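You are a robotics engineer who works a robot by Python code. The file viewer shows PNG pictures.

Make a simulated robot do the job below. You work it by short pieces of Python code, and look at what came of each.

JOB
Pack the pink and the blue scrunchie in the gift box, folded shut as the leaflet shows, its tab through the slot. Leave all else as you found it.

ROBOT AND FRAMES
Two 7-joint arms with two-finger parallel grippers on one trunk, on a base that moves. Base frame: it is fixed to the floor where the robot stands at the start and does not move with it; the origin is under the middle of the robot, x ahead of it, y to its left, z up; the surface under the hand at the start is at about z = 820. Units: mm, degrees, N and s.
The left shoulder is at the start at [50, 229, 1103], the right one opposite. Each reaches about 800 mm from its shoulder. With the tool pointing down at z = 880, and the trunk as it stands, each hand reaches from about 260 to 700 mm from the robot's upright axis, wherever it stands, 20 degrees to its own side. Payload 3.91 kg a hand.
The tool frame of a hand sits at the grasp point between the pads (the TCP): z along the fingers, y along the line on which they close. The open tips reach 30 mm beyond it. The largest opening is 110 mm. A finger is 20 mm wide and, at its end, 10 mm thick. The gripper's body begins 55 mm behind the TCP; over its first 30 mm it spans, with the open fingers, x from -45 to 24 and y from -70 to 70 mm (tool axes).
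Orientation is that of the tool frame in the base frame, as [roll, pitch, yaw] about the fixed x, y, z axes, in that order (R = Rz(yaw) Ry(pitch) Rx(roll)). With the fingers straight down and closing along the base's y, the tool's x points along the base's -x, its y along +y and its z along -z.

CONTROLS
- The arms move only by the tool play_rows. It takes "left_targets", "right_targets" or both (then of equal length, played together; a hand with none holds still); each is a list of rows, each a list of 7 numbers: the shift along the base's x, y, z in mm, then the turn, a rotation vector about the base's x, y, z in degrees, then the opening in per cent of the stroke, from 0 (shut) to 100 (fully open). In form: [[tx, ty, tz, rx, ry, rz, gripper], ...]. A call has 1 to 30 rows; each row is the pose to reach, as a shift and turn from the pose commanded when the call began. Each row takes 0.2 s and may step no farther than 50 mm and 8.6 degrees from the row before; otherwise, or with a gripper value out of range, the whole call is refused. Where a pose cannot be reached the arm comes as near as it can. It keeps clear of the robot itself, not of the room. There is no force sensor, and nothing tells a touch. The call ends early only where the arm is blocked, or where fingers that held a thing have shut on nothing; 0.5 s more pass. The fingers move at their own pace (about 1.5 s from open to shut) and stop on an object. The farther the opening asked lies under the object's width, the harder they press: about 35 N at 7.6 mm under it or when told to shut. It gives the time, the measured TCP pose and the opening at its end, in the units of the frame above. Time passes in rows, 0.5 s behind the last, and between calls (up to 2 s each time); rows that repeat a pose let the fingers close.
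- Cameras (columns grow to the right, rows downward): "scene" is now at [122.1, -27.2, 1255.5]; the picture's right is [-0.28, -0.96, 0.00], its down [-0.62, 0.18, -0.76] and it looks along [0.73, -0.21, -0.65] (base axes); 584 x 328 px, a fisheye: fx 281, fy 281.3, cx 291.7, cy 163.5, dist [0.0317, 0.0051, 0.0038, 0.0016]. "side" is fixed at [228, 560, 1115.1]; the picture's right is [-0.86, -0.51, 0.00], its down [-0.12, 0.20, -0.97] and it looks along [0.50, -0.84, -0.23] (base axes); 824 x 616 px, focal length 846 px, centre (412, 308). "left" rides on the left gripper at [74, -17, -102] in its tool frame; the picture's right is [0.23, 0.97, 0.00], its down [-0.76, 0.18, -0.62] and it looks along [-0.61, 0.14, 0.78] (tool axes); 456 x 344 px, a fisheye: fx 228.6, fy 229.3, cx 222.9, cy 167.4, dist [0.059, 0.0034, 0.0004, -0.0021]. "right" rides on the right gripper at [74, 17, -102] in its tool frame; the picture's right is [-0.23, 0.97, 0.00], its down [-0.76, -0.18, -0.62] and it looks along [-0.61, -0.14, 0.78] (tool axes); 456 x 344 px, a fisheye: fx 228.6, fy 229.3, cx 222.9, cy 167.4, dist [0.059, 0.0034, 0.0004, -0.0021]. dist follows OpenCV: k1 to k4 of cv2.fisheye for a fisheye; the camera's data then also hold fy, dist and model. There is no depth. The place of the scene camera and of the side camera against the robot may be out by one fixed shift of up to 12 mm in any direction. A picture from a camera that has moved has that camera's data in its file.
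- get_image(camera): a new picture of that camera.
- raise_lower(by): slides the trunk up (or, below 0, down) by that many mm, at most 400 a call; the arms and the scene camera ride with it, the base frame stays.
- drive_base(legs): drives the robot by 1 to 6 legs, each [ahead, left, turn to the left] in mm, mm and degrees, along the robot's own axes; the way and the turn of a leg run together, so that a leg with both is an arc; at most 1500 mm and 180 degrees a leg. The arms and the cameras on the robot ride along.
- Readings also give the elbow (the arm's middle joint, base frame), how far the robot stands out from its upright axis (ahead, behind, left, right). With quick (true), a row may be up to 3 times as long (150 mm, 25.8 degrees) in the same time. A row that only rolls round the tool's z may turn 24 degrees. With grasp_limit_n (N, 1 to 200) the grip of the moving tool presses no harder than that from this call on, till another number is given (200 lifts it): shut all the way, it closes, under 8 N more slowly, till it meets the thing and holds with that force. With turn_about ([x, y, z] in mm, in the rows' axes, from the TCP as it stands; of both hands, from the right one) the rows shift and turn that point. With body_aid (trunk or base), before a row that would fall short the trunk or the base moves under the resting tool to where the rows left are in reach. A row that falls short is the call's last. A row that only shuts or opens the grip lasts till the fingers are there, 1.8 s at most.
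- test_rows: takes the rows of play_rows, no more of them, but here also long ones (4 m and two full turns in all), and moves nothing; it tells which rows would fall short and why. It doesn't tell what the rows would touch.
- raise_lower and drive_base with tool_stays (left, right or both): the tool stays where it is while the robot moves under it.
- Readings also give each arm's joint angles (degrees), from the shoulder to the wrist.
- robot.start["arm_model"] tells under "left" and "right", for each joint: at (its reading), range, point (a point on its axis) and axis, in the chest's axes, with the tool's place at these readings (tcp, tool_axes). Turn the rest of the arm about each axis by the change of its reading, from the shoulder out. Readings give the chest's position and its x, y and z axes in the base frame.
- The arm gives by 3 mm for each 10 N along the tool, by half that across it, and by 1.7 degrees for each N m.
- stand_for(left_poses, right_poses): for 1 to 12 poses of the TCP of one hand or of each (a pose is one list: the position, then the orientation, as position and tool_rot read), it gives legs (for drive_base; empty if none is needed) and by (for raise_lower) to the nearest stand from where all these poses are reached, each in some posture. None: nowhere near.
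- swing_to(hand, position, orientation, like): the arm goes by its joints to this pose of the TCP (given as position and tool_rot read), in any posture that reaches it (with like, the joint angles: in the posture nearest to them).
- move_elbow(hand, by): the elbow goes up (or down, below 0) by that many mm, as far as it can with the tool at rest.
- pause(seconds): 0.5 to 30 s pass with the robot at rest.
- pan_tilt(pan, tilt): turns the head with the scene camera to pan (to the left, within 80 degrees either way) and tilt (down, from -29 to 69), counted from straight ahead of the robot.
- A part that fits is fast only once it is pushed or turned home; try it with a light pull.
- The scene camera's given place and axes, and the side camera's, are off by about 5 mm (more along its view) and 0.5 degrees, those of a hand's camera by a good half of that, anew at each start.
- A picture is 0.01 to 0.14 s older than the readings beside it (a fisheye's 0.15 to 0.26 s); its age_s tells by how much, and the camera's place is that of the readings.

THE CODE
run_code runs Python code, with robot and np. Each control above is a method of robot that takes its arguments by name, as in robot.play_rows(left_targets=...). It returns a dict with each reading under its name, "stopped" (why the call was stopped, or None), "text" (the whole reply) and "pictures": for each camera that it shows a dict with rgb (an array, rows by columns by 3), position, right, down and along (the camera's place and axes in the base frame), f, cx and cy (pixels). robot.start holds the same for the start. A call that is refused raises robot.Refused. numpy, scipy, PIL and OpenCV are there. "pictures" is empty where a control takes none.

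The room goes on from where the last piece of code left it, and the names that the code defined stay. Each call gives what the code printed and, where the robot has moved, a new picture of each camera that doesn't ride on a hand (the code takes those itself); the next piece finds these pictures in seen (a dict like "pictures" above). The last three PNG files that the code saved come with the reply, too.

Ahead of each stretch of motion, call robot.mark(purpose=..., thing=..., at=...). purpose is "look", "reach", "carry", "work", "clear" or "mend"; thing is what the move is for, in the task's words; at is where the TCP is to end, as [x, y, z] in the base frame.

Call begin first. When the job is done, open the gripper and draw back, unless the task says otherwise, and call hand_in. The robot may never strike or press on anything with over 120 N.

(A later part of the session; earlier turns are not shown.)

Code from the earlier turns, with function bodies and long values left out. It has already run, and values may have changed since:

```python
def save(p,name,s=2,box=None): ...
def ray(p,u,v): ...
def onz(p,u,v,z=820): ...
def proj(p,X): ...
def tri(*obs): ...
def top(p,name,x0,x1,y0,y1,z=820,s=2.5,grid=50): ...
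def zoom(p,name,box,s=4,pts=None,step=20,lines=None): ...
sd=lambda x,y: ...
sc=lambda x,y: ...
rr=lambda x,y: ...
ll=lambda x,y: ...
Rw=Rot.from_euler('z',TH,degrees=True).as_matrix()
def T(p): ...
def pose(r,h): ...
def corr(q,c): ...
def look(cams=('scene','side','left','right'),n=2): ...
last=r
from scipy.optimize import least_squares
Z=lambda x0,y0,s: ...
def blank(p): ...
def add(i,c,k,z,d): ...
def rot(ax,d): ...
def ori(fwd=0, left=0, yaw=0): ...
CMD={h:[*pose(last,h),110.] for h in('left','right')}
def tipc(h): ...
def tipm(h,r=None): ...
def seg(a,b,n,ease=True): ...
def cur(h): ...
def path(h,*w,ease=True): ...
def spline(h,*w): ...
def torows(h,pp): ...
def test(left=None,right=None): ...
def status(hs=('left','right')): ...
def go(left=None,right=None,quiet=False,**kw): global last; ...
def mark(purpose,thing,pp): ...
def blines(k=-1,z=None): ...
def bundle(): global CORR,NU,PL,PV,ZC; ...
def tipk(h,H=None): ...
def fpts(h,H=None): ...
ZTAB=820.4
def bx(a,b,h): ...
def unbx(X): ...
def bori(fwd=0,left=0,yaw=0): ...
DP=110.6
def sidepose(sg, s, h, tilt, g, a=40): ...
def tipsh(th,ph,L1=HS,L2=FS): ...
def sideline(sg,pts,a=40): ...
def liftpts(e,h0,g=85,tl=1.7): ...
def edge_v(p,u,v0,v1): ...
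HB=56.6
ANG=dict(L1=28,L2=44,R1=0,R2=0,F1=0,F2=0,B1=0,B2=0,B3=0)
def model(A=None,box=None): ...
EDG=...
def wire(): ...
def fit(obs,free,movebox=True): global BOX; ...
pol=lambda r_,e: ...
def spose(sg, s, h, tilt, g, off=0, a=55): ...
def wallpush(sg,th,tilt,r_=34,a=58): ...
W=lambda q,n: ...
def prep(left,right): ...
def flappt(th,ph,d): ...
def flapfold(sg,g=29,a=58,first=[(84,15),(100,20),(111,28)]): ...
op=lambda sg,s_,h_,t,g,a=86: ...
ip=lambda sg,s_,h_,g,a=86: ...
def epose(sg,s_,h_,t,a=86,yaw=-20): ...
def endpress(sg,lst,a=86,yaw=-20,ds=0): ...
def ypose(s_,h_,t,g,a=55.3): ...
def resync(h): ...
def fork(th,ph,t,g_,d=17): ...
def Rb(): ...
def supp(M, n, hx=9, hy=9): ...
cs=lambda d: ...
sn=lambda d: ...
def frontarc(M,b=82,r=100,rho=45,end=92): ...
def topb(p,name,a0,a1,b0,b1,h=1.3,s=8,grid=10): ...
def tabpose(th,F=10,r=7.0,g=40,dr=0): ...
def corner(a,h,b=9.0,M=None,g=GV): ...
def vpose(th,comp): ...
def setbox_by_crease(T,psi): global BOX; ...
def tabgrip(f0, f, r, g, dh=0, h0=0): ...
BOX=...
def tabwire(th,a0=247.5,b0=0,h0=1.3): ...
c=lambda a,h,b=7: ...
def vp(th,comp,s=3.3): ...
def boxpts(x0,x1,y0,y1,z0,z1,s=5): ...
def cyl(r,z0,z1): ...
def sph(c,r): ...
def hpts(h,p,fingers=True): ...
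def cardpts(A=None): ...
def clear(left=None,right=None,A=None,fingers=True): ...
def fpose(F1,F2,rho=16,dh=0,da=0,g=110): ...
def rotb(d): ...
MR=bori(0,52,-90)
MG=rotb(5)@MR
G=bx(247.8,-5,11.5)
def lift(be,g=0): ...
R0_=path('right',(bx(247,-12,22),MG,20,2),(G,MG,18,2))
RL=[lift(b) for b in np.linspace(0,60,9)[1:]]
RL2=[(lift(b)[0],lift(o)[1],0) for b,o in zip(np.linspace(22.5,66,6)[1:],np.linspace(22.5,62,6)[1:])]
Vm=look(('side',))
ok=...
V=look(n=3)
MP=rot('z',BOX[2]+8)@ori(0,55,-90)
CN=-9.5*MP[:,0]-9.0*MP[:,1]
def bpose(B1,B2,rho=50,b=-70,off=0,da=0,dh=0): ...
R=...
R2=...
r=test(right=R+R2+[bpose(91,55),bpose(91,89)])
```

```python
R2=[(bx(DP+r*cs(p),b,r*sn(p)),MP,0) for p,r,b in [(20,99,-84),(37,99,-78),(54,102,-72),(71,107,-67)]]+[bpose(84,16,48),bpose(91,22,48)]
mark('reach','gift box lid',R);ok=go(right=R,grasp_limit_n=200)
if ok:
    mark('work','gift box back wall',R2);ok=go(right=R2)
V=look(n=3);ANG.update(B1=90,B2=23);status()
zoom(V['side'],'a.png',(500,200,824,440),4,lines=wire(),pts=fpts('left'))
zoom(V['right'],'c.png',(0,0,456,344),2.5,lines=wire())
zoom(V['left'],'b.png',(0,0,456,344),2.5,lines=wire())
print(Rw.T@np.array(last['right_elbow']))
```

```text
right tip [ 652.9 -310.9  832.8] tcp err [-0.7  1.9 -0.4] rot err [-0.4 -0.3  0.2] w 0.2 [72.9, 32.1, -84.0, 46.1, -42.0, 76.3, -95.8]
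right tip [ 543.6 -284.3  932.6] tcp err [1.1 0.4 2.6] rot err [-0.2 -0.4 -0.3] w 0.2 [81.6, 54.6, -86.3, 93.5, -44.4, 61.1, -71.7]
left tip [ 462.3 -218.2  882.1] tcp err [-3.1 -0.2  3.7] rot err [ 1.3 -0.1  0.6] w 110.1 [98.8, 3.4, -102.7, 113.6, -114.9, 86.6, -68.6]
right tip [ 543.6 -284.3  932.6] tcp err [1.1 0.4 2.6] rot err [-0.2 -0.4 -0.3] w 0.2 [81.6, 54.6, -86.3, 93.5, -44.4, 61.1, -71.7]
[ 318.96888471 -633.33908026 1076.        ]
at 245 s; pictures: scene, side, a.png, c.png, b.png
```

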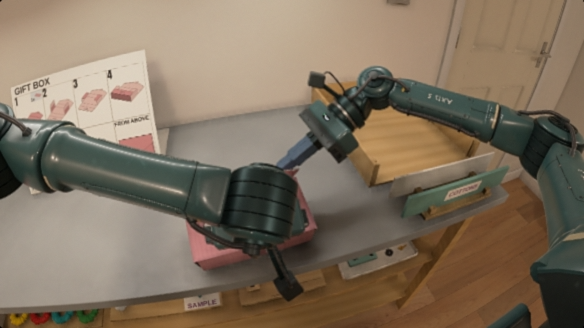

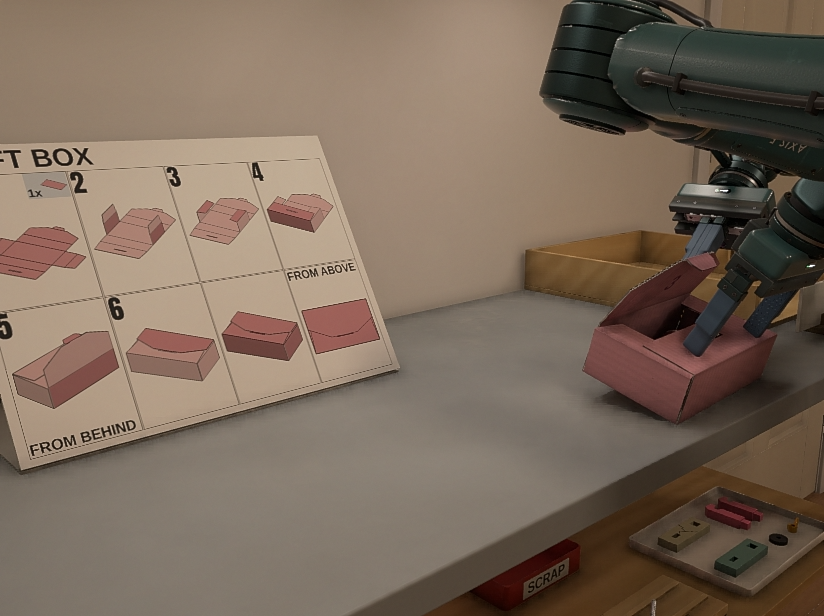

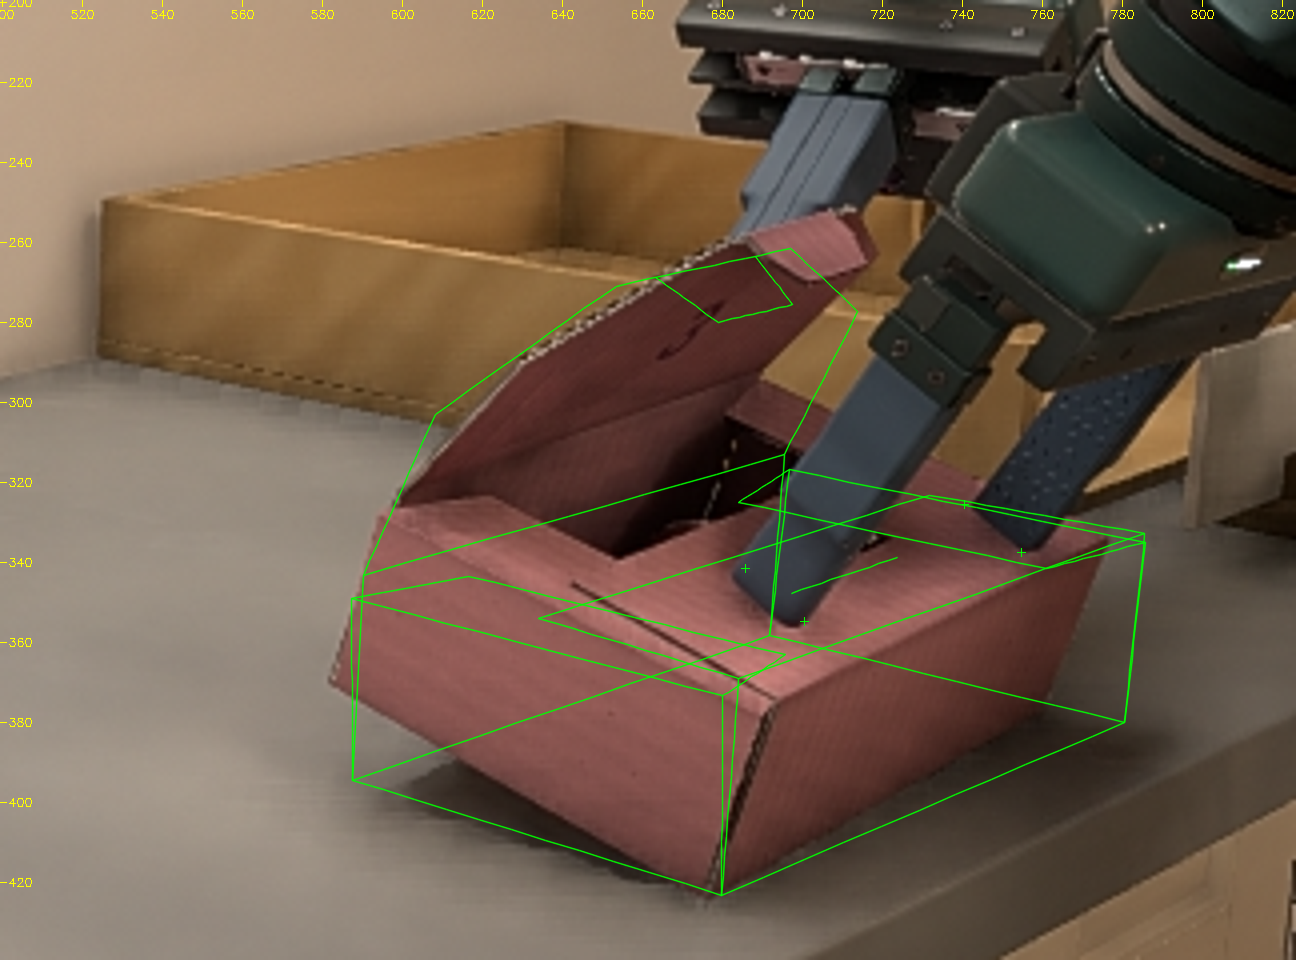

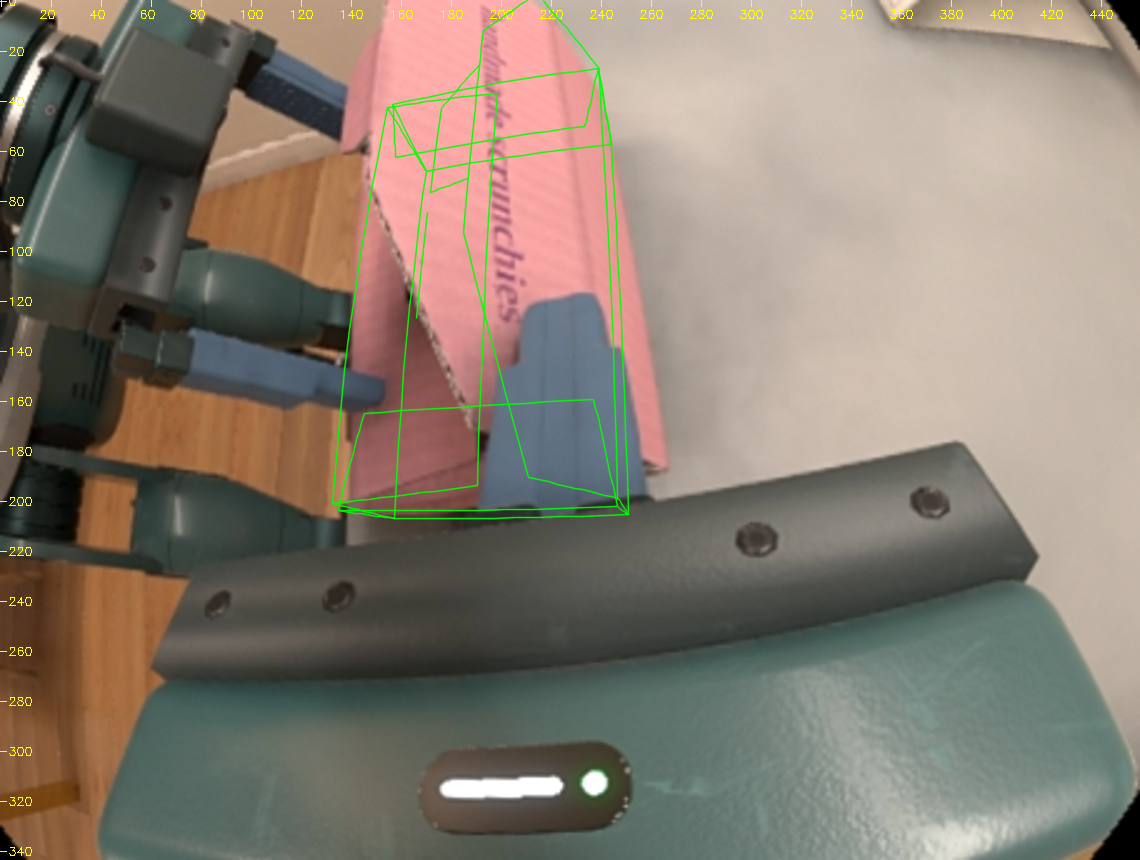

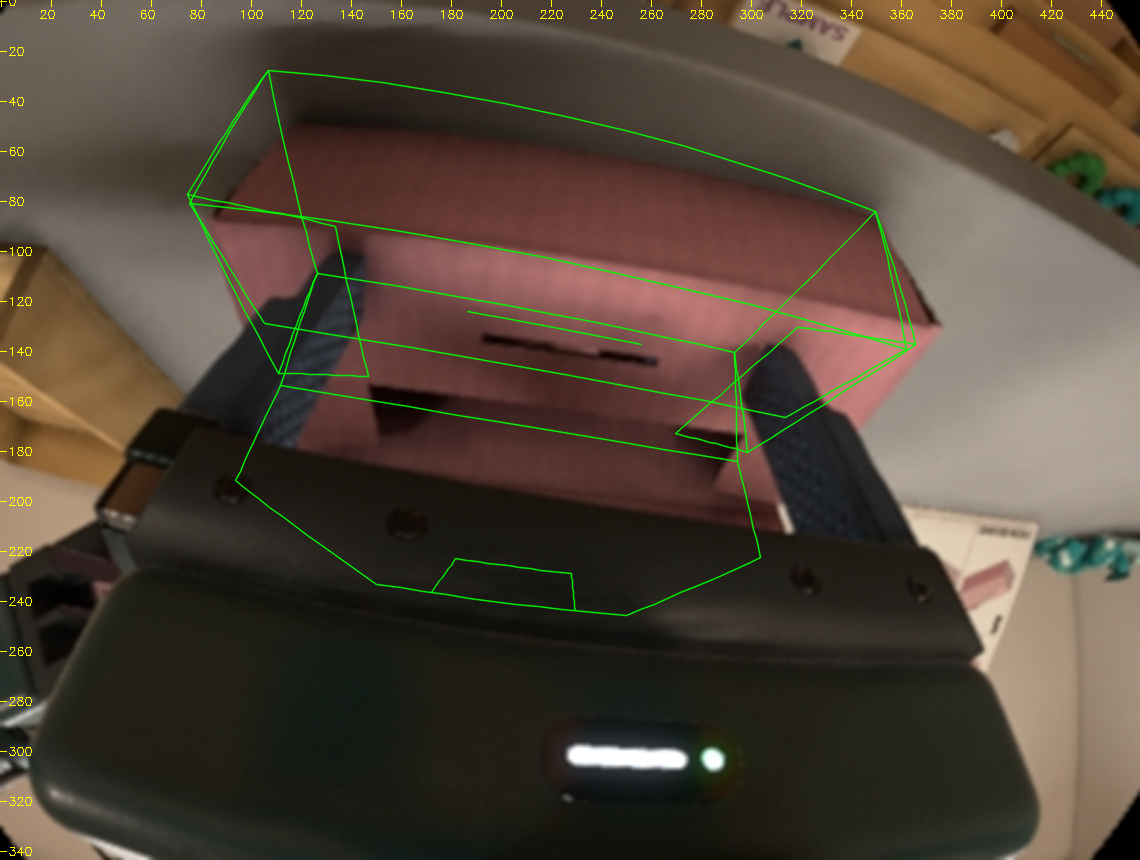

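```python
def model6(x,A):
    m=model(A,[0,0,0]);R=rot('z',x[2])@rot('x',x[4])@rot('y',-x[3]);z0=np.array([0,0,ZTAB+.7])
    return {k:R@(v-z0)+z0+[x[0],x[1],x[5]] for k,v in m.items()}
def fit6(obs,free,x0=None):
    x0=np.r_[BOX,0,0,0] if x0 is None else x0
    def un(x): return x[:6],{**ANG,**dict(zip(free,x[6:]))}
    def res(x):
        m=model6(*un(x));return np.concatenate([proj(p,m[n])-z(*xy) for p,z,d in obs for n,xy in d.items()]+[(x[6:]-[ANG[k] for k in free])*0.003])
    s=least_squares(res,np.r_[x0,[ANG[k] for k in free]],loss='soft_l1');x,A=un(s.x);m=model6(x,A)
    print(x.round(1),{k:round(float(A[k]),1) for k in free});print({f'{j}{n}':tuple(map(float,(proj(p,m[n])-z(*xy)).round(1))) for j,(p,z,d) in enumerate(obs) for n,xy in d.items()});return x,A,m
x6,A6,m6=fit6([(V['side'],Z(500,200,4),{'B_bl':(331,682),'B_fl':(708,892),'Lw_b':(380,516),'Lw_f':(764,708),'Fw_l':(778,700),'Fw_r':(1108,533),'B_fr':(1045,712),'F_l':(570,582),'Bw_l':(394,503),'Lid_l':(524,364),'T0_l':(748,243),'T0_r':(838,213),'T1_l':(808,283),'T1_r':(866,264)}),
(V['left'],Z(0,0,2.5),{'B_fr':(293,126),'B_fl':(874,211),'s_r':(482,338),'s_l':(658,362),'Fw_r':(216,216),'Fw_l':(934,324)}),
(V['right'],Z(0,0,2.5),{'Lid_r':(472,428),'Bw_r':(666,468),'Le_r':(366,172)})],['L1','F1','F2','B1','B2','B3'])
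for k in ['B_fl','B_fr','B_bl','B_br','Bw_l','Bw_r','Lid_r','Le_r','Fw_l','Fw_r']: print(k,unbx(m6[k]).round(1))
R6=rot('z',x6[2])@rot('x',x6[4])@rot('y',-x6[3]);o6=np.array([x6[0],x6[1],ZTAB+.7+x6[5]])
in6=lambda X:R6.T@(X-o6)+[0,0,.7]
t,M=tipk('right');print('R corner in box',in6(t-9.5*M[:,0]-9*M[:,1]),unbx(t-9.5*M[:,0]-9*M[:,1]))
t,M=tipk('left');print('L corners in box',[in6(t+9.5*M[:,0]+s*58*M[:,1]).round(1) for s in(1,-1)],[unbx(t+9.5*M[:,0]+s*58*M[:,1]).round(1) for s in(1,-1)])
zoom(V['side'],'a.png',(500,200,824,440),4,lines=[(m6[a],m6[b]) for a,b in EDG])
```

```text
[ 457.3 -215.6    4.    15.3    0.1   -0.6] {'L1': 85.8, 'F1': 90.5, 'F2': 88.3, 'B1': 91.3, 'B2': 22.2, 'B3': 84.6}
{'0B_bl': (0.1, 1.4), '0B_fl': (-0.7, 0.9), '0Lw_b': (0.2, 0.0), '0Lw_f': (0.3, 1.5), '0Fw_l': (-0.2, -0.3), '0Fw_r': (-0.2, 0.9), '0B_fr': (-1.6, -1.1), '0F_l': (0.3, -1.1), '0Bw_l': (0.6, -1.5), '0Lid_l': (-1.4, -0.3), '0T0_l': (-1.5, -1.0), '0T0_r': (-3.3, 0.8), '0T1_l': (0.1, 0.3), '0T1_r': (0.9, 0.4), '1B_fr': (-1.1, -0.2), '1B_fl': (0.8, 2.5), '1s_r': (-0.9, -1.9), '1s_l': (0.8, -1.4), '1Fw_r': (-2.1, 1.1), '1Fw_l': (-0.6, 0.7), '2Lid_r': (0.3, -0.4), '2Bw_r': (-19.4, -9.6), '2Le_r': (-0.4, 7.6)}
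B_fl [  2.7 103.8   0.3]
B_fr [ 23.1 -97.7  -0.1]
B_bl [108.8 114.5  29.5]
B_br [129.2 -87.   29.1]
Bw_l [ 92.7 112.8  83.7]
Bw_r [113.2 -88.8  83.3]
Lid_r [ 81.5 -92.  122.9]
Le_r [ 57.  -35.  146.2]
Fw_l [-11.2 102.3  53.3]
Fw_r [  9.2 -99.2  52.9]
R corner in box [ 98.43151135 -80.68467302  82.02426515] [ 94.14864586 -70.00142058 104.36764276]
L corners in box [array([18.4, 56.3, 56.5]), array([  7.6, -59.2,  57.3])] [array([10.2, 59.3, 58.9]), array([ 11.3, -56.7,  56.5])]
at 245 s; pictures: a.png
```

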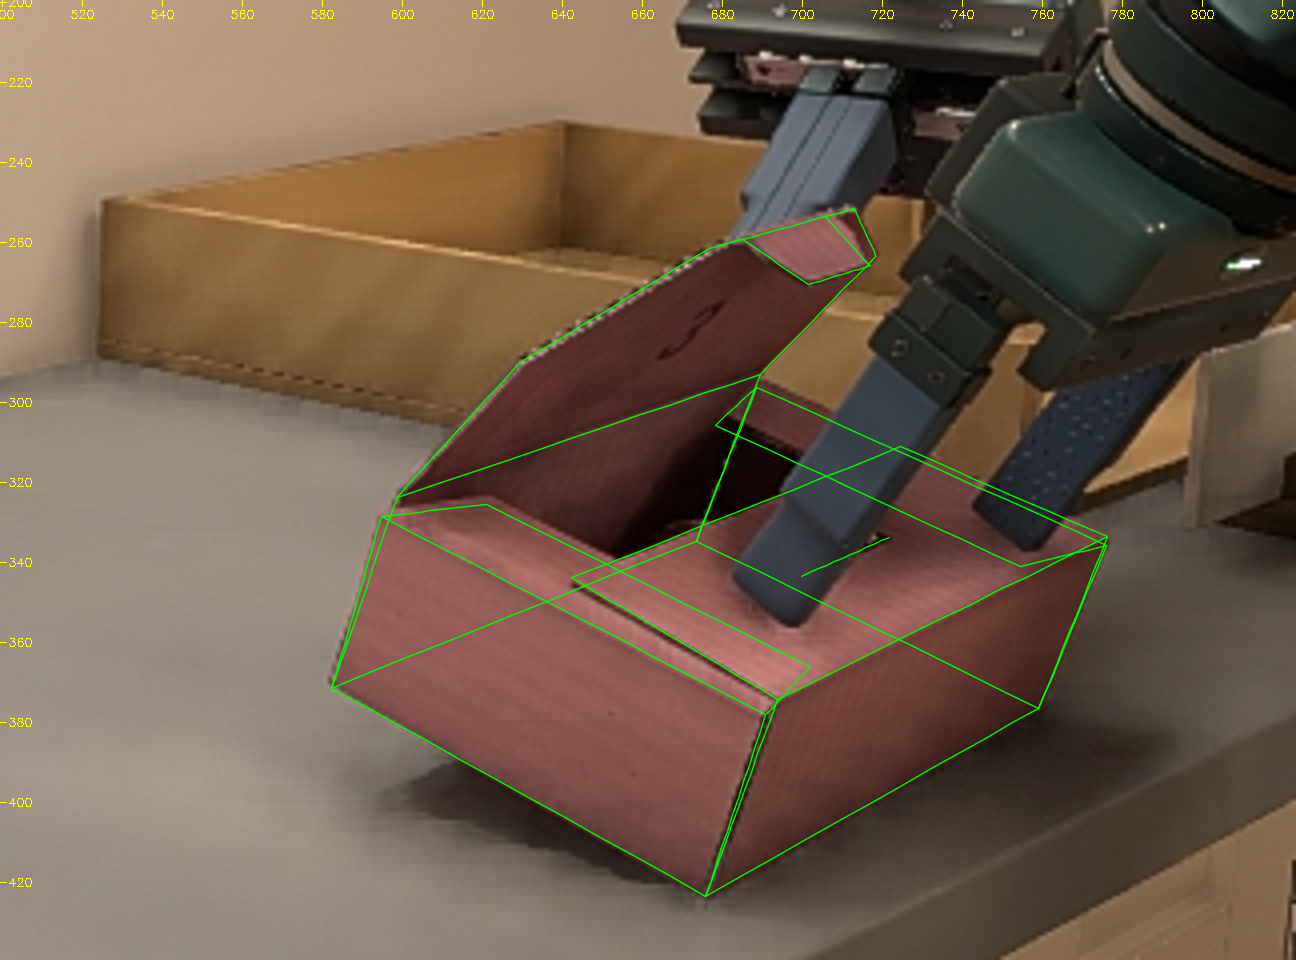

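```python
BOX=[x6[0],x6[1],x6[2]]
def pitched(p,a,b,h): return bx(a*cs(p)-h*sn(p),b,a*sn(p)+h*cs(p))
R=[];L=[];l0=tipc('left');r0=tipc('right')
def rc(t):
    p=15.3*(1-t);la=113.5+20*t;rho=27.5-2.5*t
    return pitched(p,DP-1.3+rho*cs(la)+.9*sn(la),-80.7,57.4+rho*sn(la)-.9*cs(la))-CN
e=r0-rc(0);print(e)
for t in (.15,.38,.62,.85,1):
    R.append((rc(t)+e*(1-t),MP,0));p=15.3*(1-t)
    L.append((l0+(pitched(p,13,0,56.5)-pitched(15.3,13,0,56.5))*[1,1,.3]-Rb()@[1.5*t,0,0],CMD['left'][1],110))
print(L[-1][0]-l0,R[-1][0]-r0)
mark('mend','gift box',R);ok=go(left=L,right=R)
V=look(n=3);ANG.update(B1=91,B2=42)
zoom(V['side'],'a.png',(500,200,824,440),4,lines=wire(),pts=fpts('left'))
zoom(V['right'],'c.png',(0,0,456,344),2.5,lines=wire())
zoom(V['left'],'b.png',(0,0,456,344),2.5,lines=wire())
```

```text
[-2.71922938 -0.11795875 -4.27538712]
[13.83501148  0.97863748 -0.42835314] [ 21.66624707   1.45820062 -25.77339213]
left tip [ 477.5 -218.1  880.6] tcp err [-1.9 -0.4  2.5] rot err [ 0.1 -0.5 -0. ] w 109.6 [98.5, 5.0, -103.2, 112.2, -116.2, 84.1, -71.0]
right tip [ 564.6 -282.   905.9] tcp err [0.5 1.3 1.7] rot err [-0.2 -0.3 -0.3] w 0.2 [80.0, 50.6, -88.2, 86.4, -42.8, 61.5, -76.9]
at 246 s; pictures: scene, side, a.png, c.png, b.png
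```

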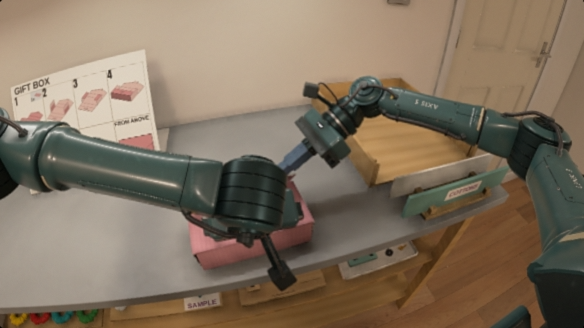

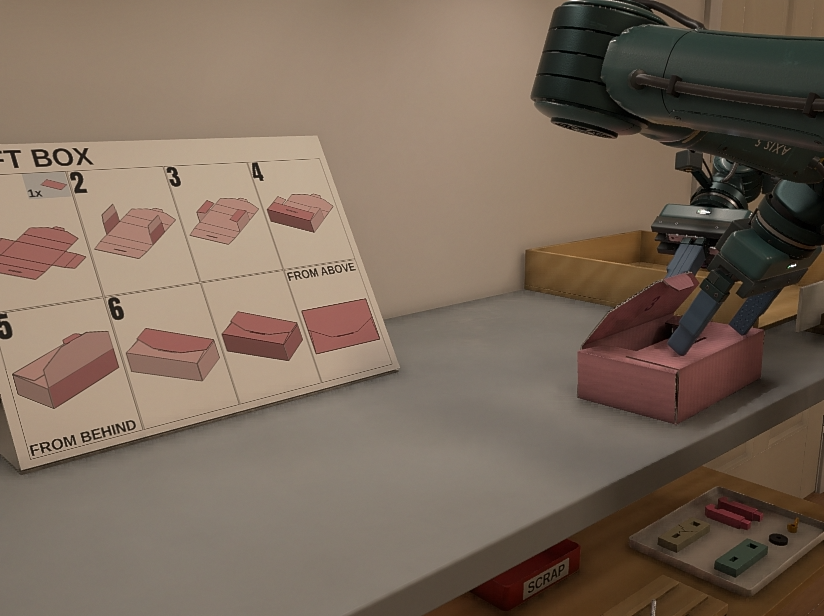

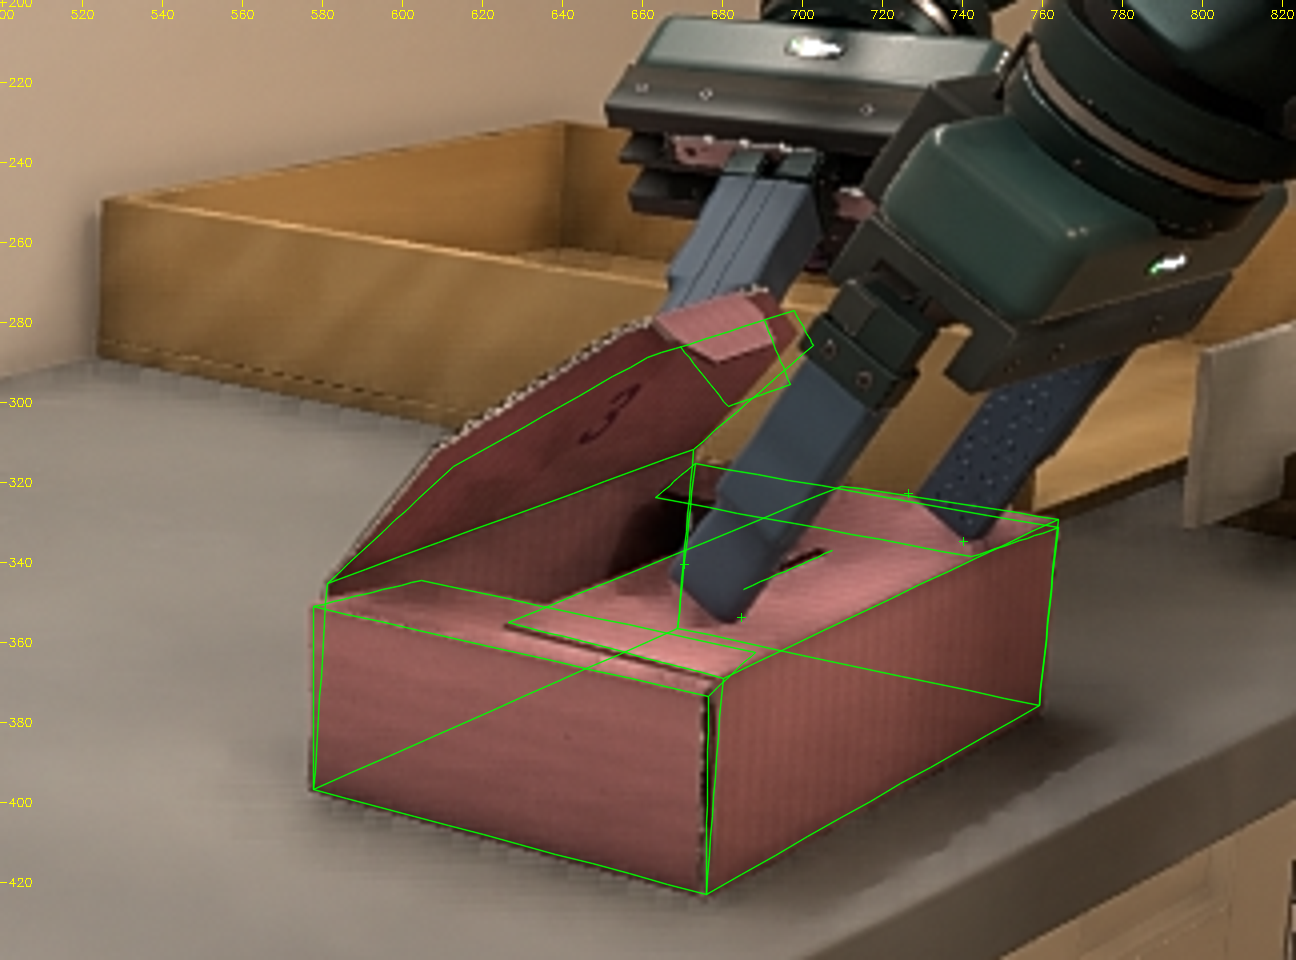

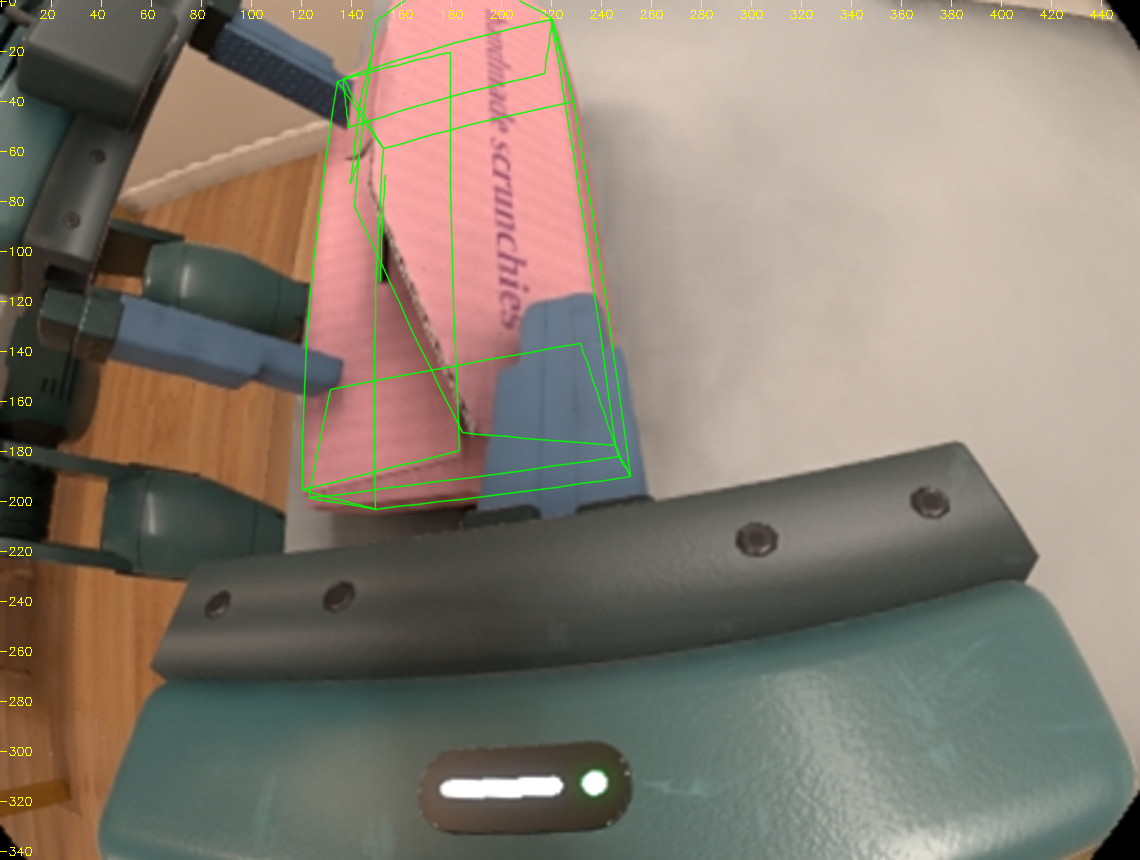

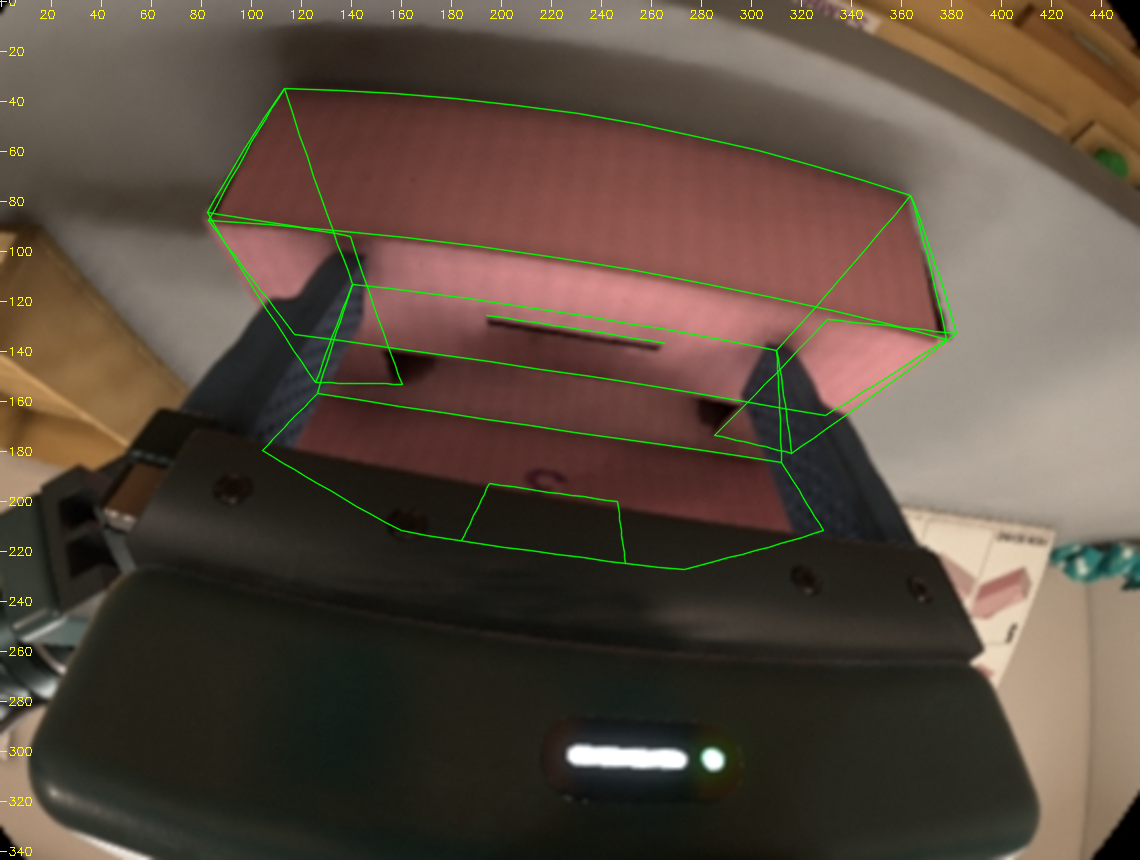

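```python
def lidp(la,rho=25,b=-80.7,da=0): return (bx(DP-1.3+rho*cs(la)+.9*sn(la)+da,b,57.4+rho*sn(la)-.9*cs(la))-CN,MP,0)
R=[lidp(l) for l in (141,150,158,164)]
clear(right=R[-1:],A={'B2':65},fingers=False)
mark('work','gift box lid',R);ok=go(right=R)
V=look(n=5);ANG.update(B1=91,B2=66);status()
zoom(V['side'],'a.png',(560,280,780,430),6)
zoom(V['right'],'c.png',(100,0,280,220),5)
zoom(V['left'],'b.png',(120,85,340,215),6.5)
```

```text
0 hands 82 right: card 52 table 85
right tip [ 556.4 -282.4  896.1] tcp err [-0.4  1.3  2.9] rot err [-0.1 -0.1 -0.1] w 0.2 [78.6, 51.5, -88.3, 88.1, -43.2, 60.3, -77.5]
left tip [ 477.4 -218.1  880.5] tcp err [-1.9 -0.4  2.5] rot err [-0.  -0.4  0.1] w 109.6 [98.5, 5.0, -103.2, 112.2, -116.3, 84.1, -71.0]
right tip [ 556.4 -282.4  896.1] tcp err [-0.4  1.3  2.9] rot err [-0.1 -0.1 -0.1] w 0.2 [78.6, 51.5, -88.3, 88.1, -43.2, 60.3, -77.5]
at 247 s; pictures: scene, side, a.png, c.png, b.png
```

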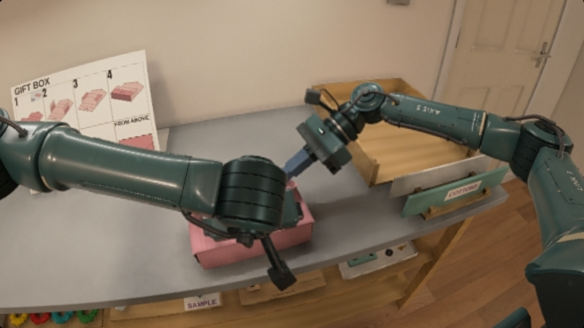

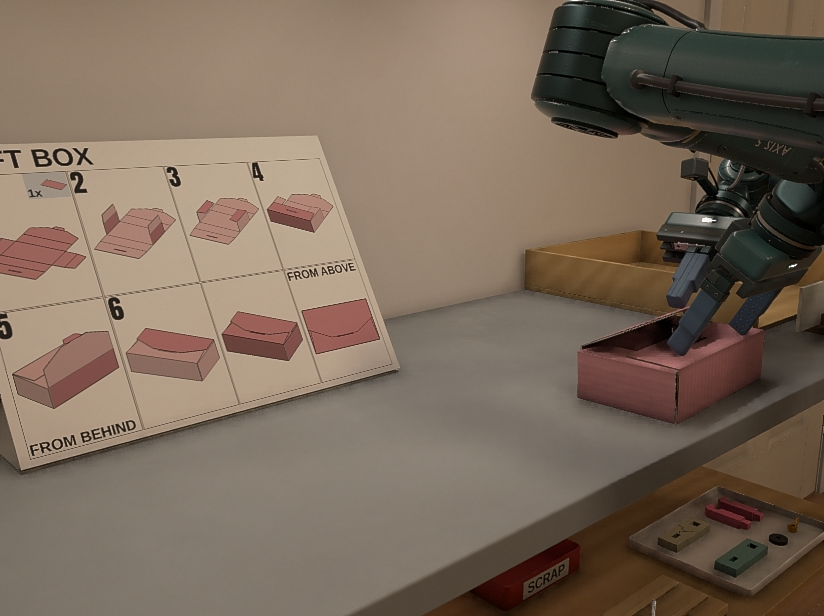

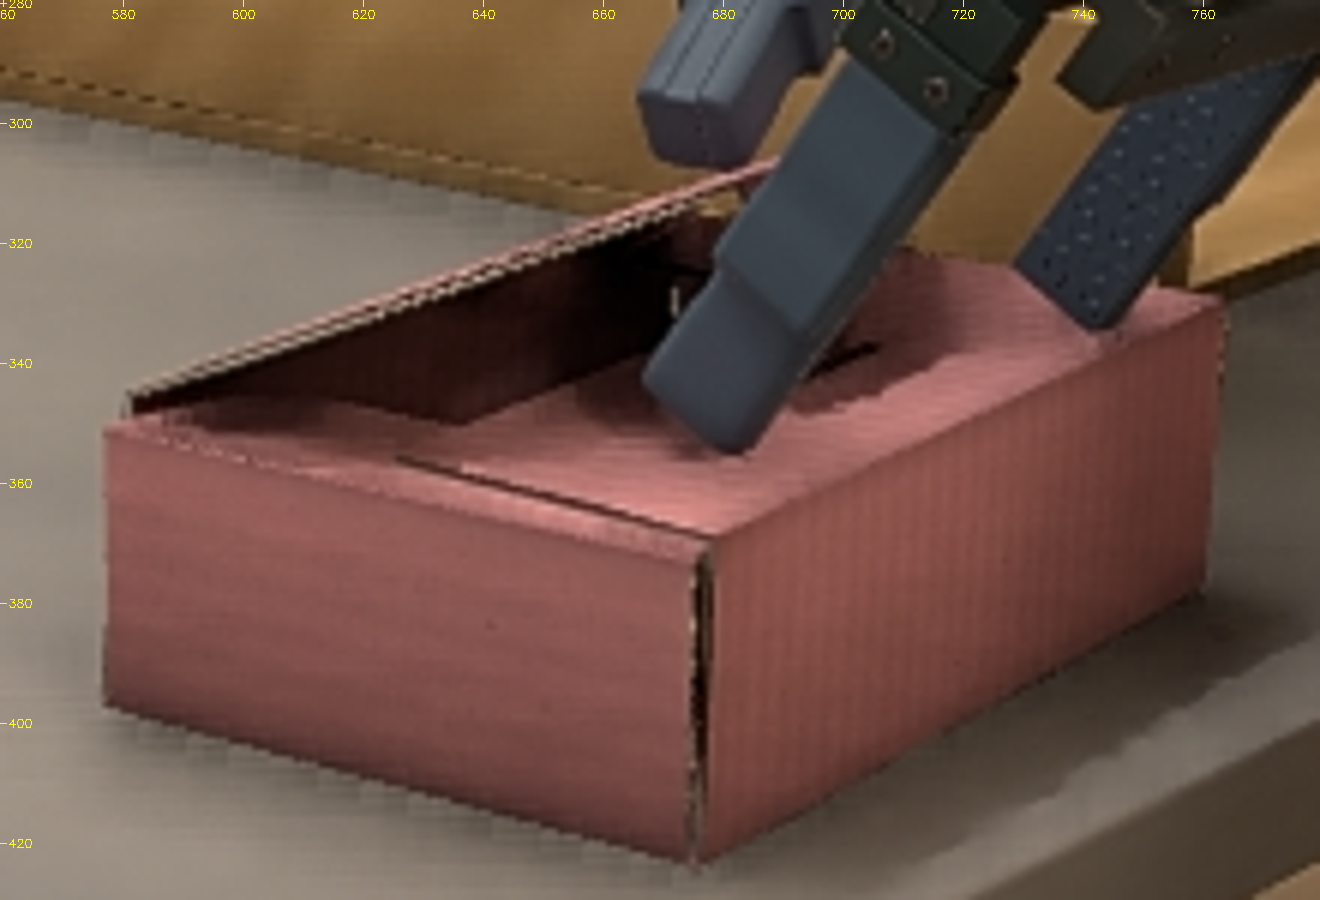

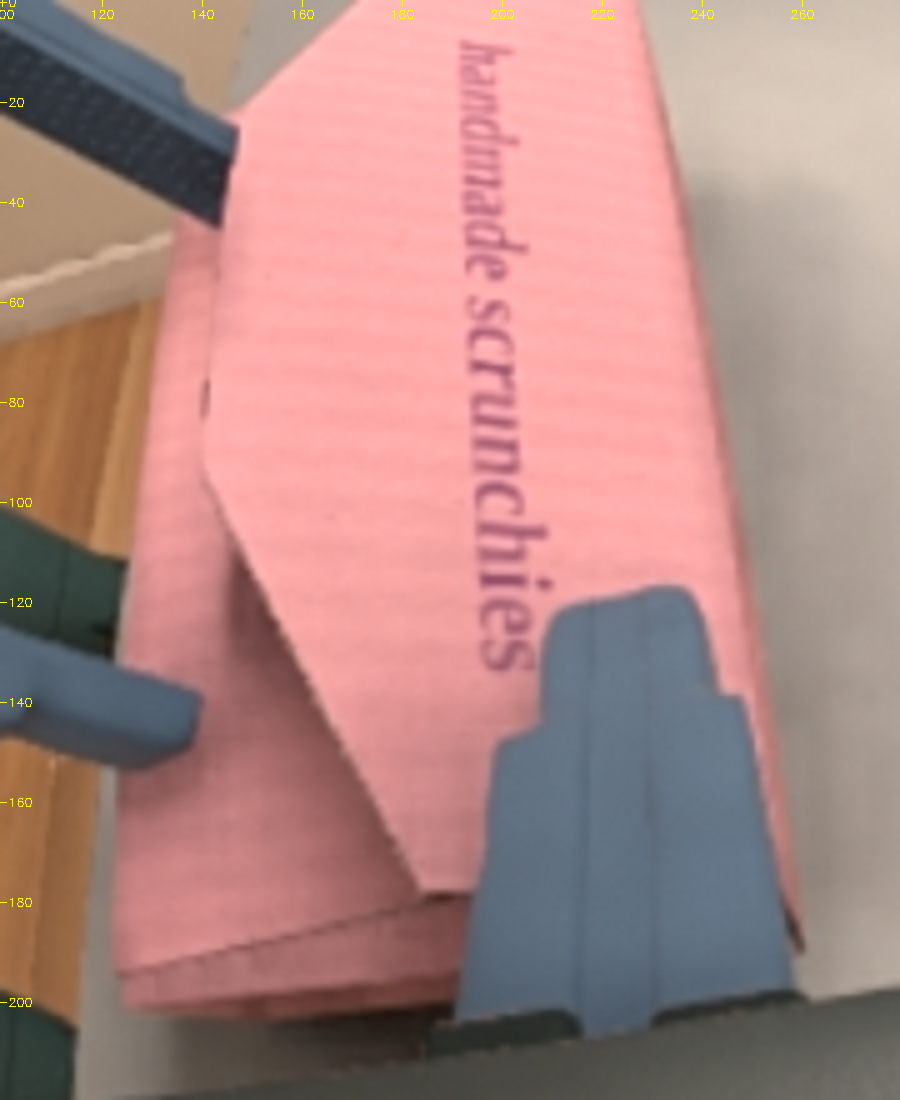

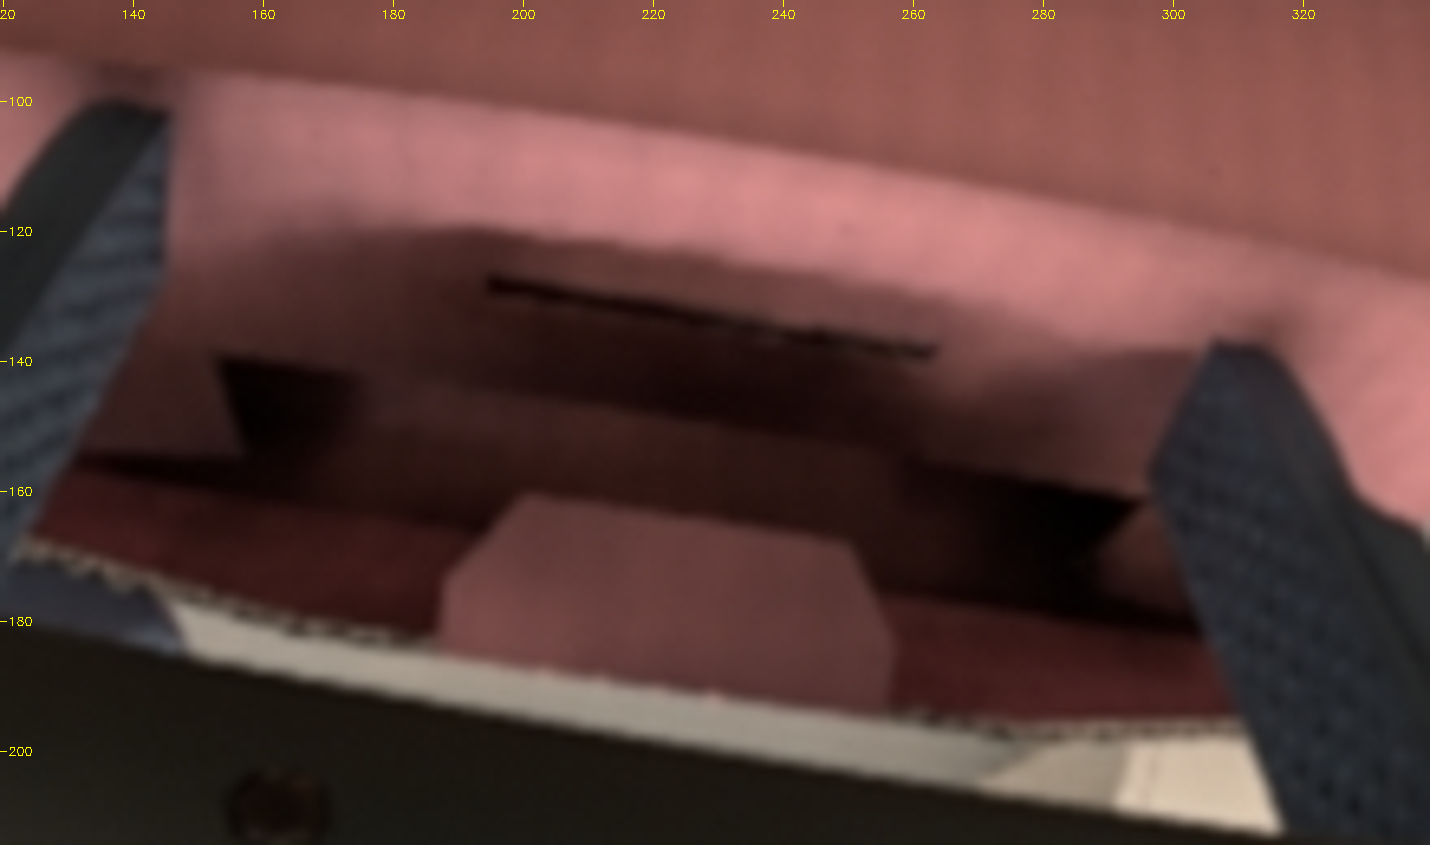

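```python
R=[lidp(l) for l in (171,177)]
mark('work','gift box lid',R);ok=go(right=R)
V=look(n=5);ANG.update(B1=91,B2=74);status()
zoom(V['side'],'a.png',(560,280,780,430),6)
zoom(V['right'],'c.png',(110,20,190,120),10)
zoom(V['left'],'b.png',(120,85,340,215),6.5)
```

```text
right tip [ 554.3 -282.7  891.1] tcp err [-1.3  1.1  3.3] rot err [ 0.  -0.1 -0. ] w 0.2 [78.0, 51.5, -88.4, 88.0, -43.2, 60.1, -78.1]
left tip [ 477.5 -218.2  880.5] tcp err [-1.8 -0.5  2.5] rot err [-0.  -0.4  0.1] w 109.6 [98.5, 5.0, -103.2, 112.2, -116.4, 84.1, -71.0]
right tip [ 554.3 -282.7  891.1] tcp err [-1.3  1.1  3.3] rot err [ 0.  -0.1 -0. ] w 0.2 [78.0, 51.5, -88.4, 88.0, -43.2, 60.1, -78.1]
at 248 s; pictures: scene, side, a.png, c.png, b.png
```

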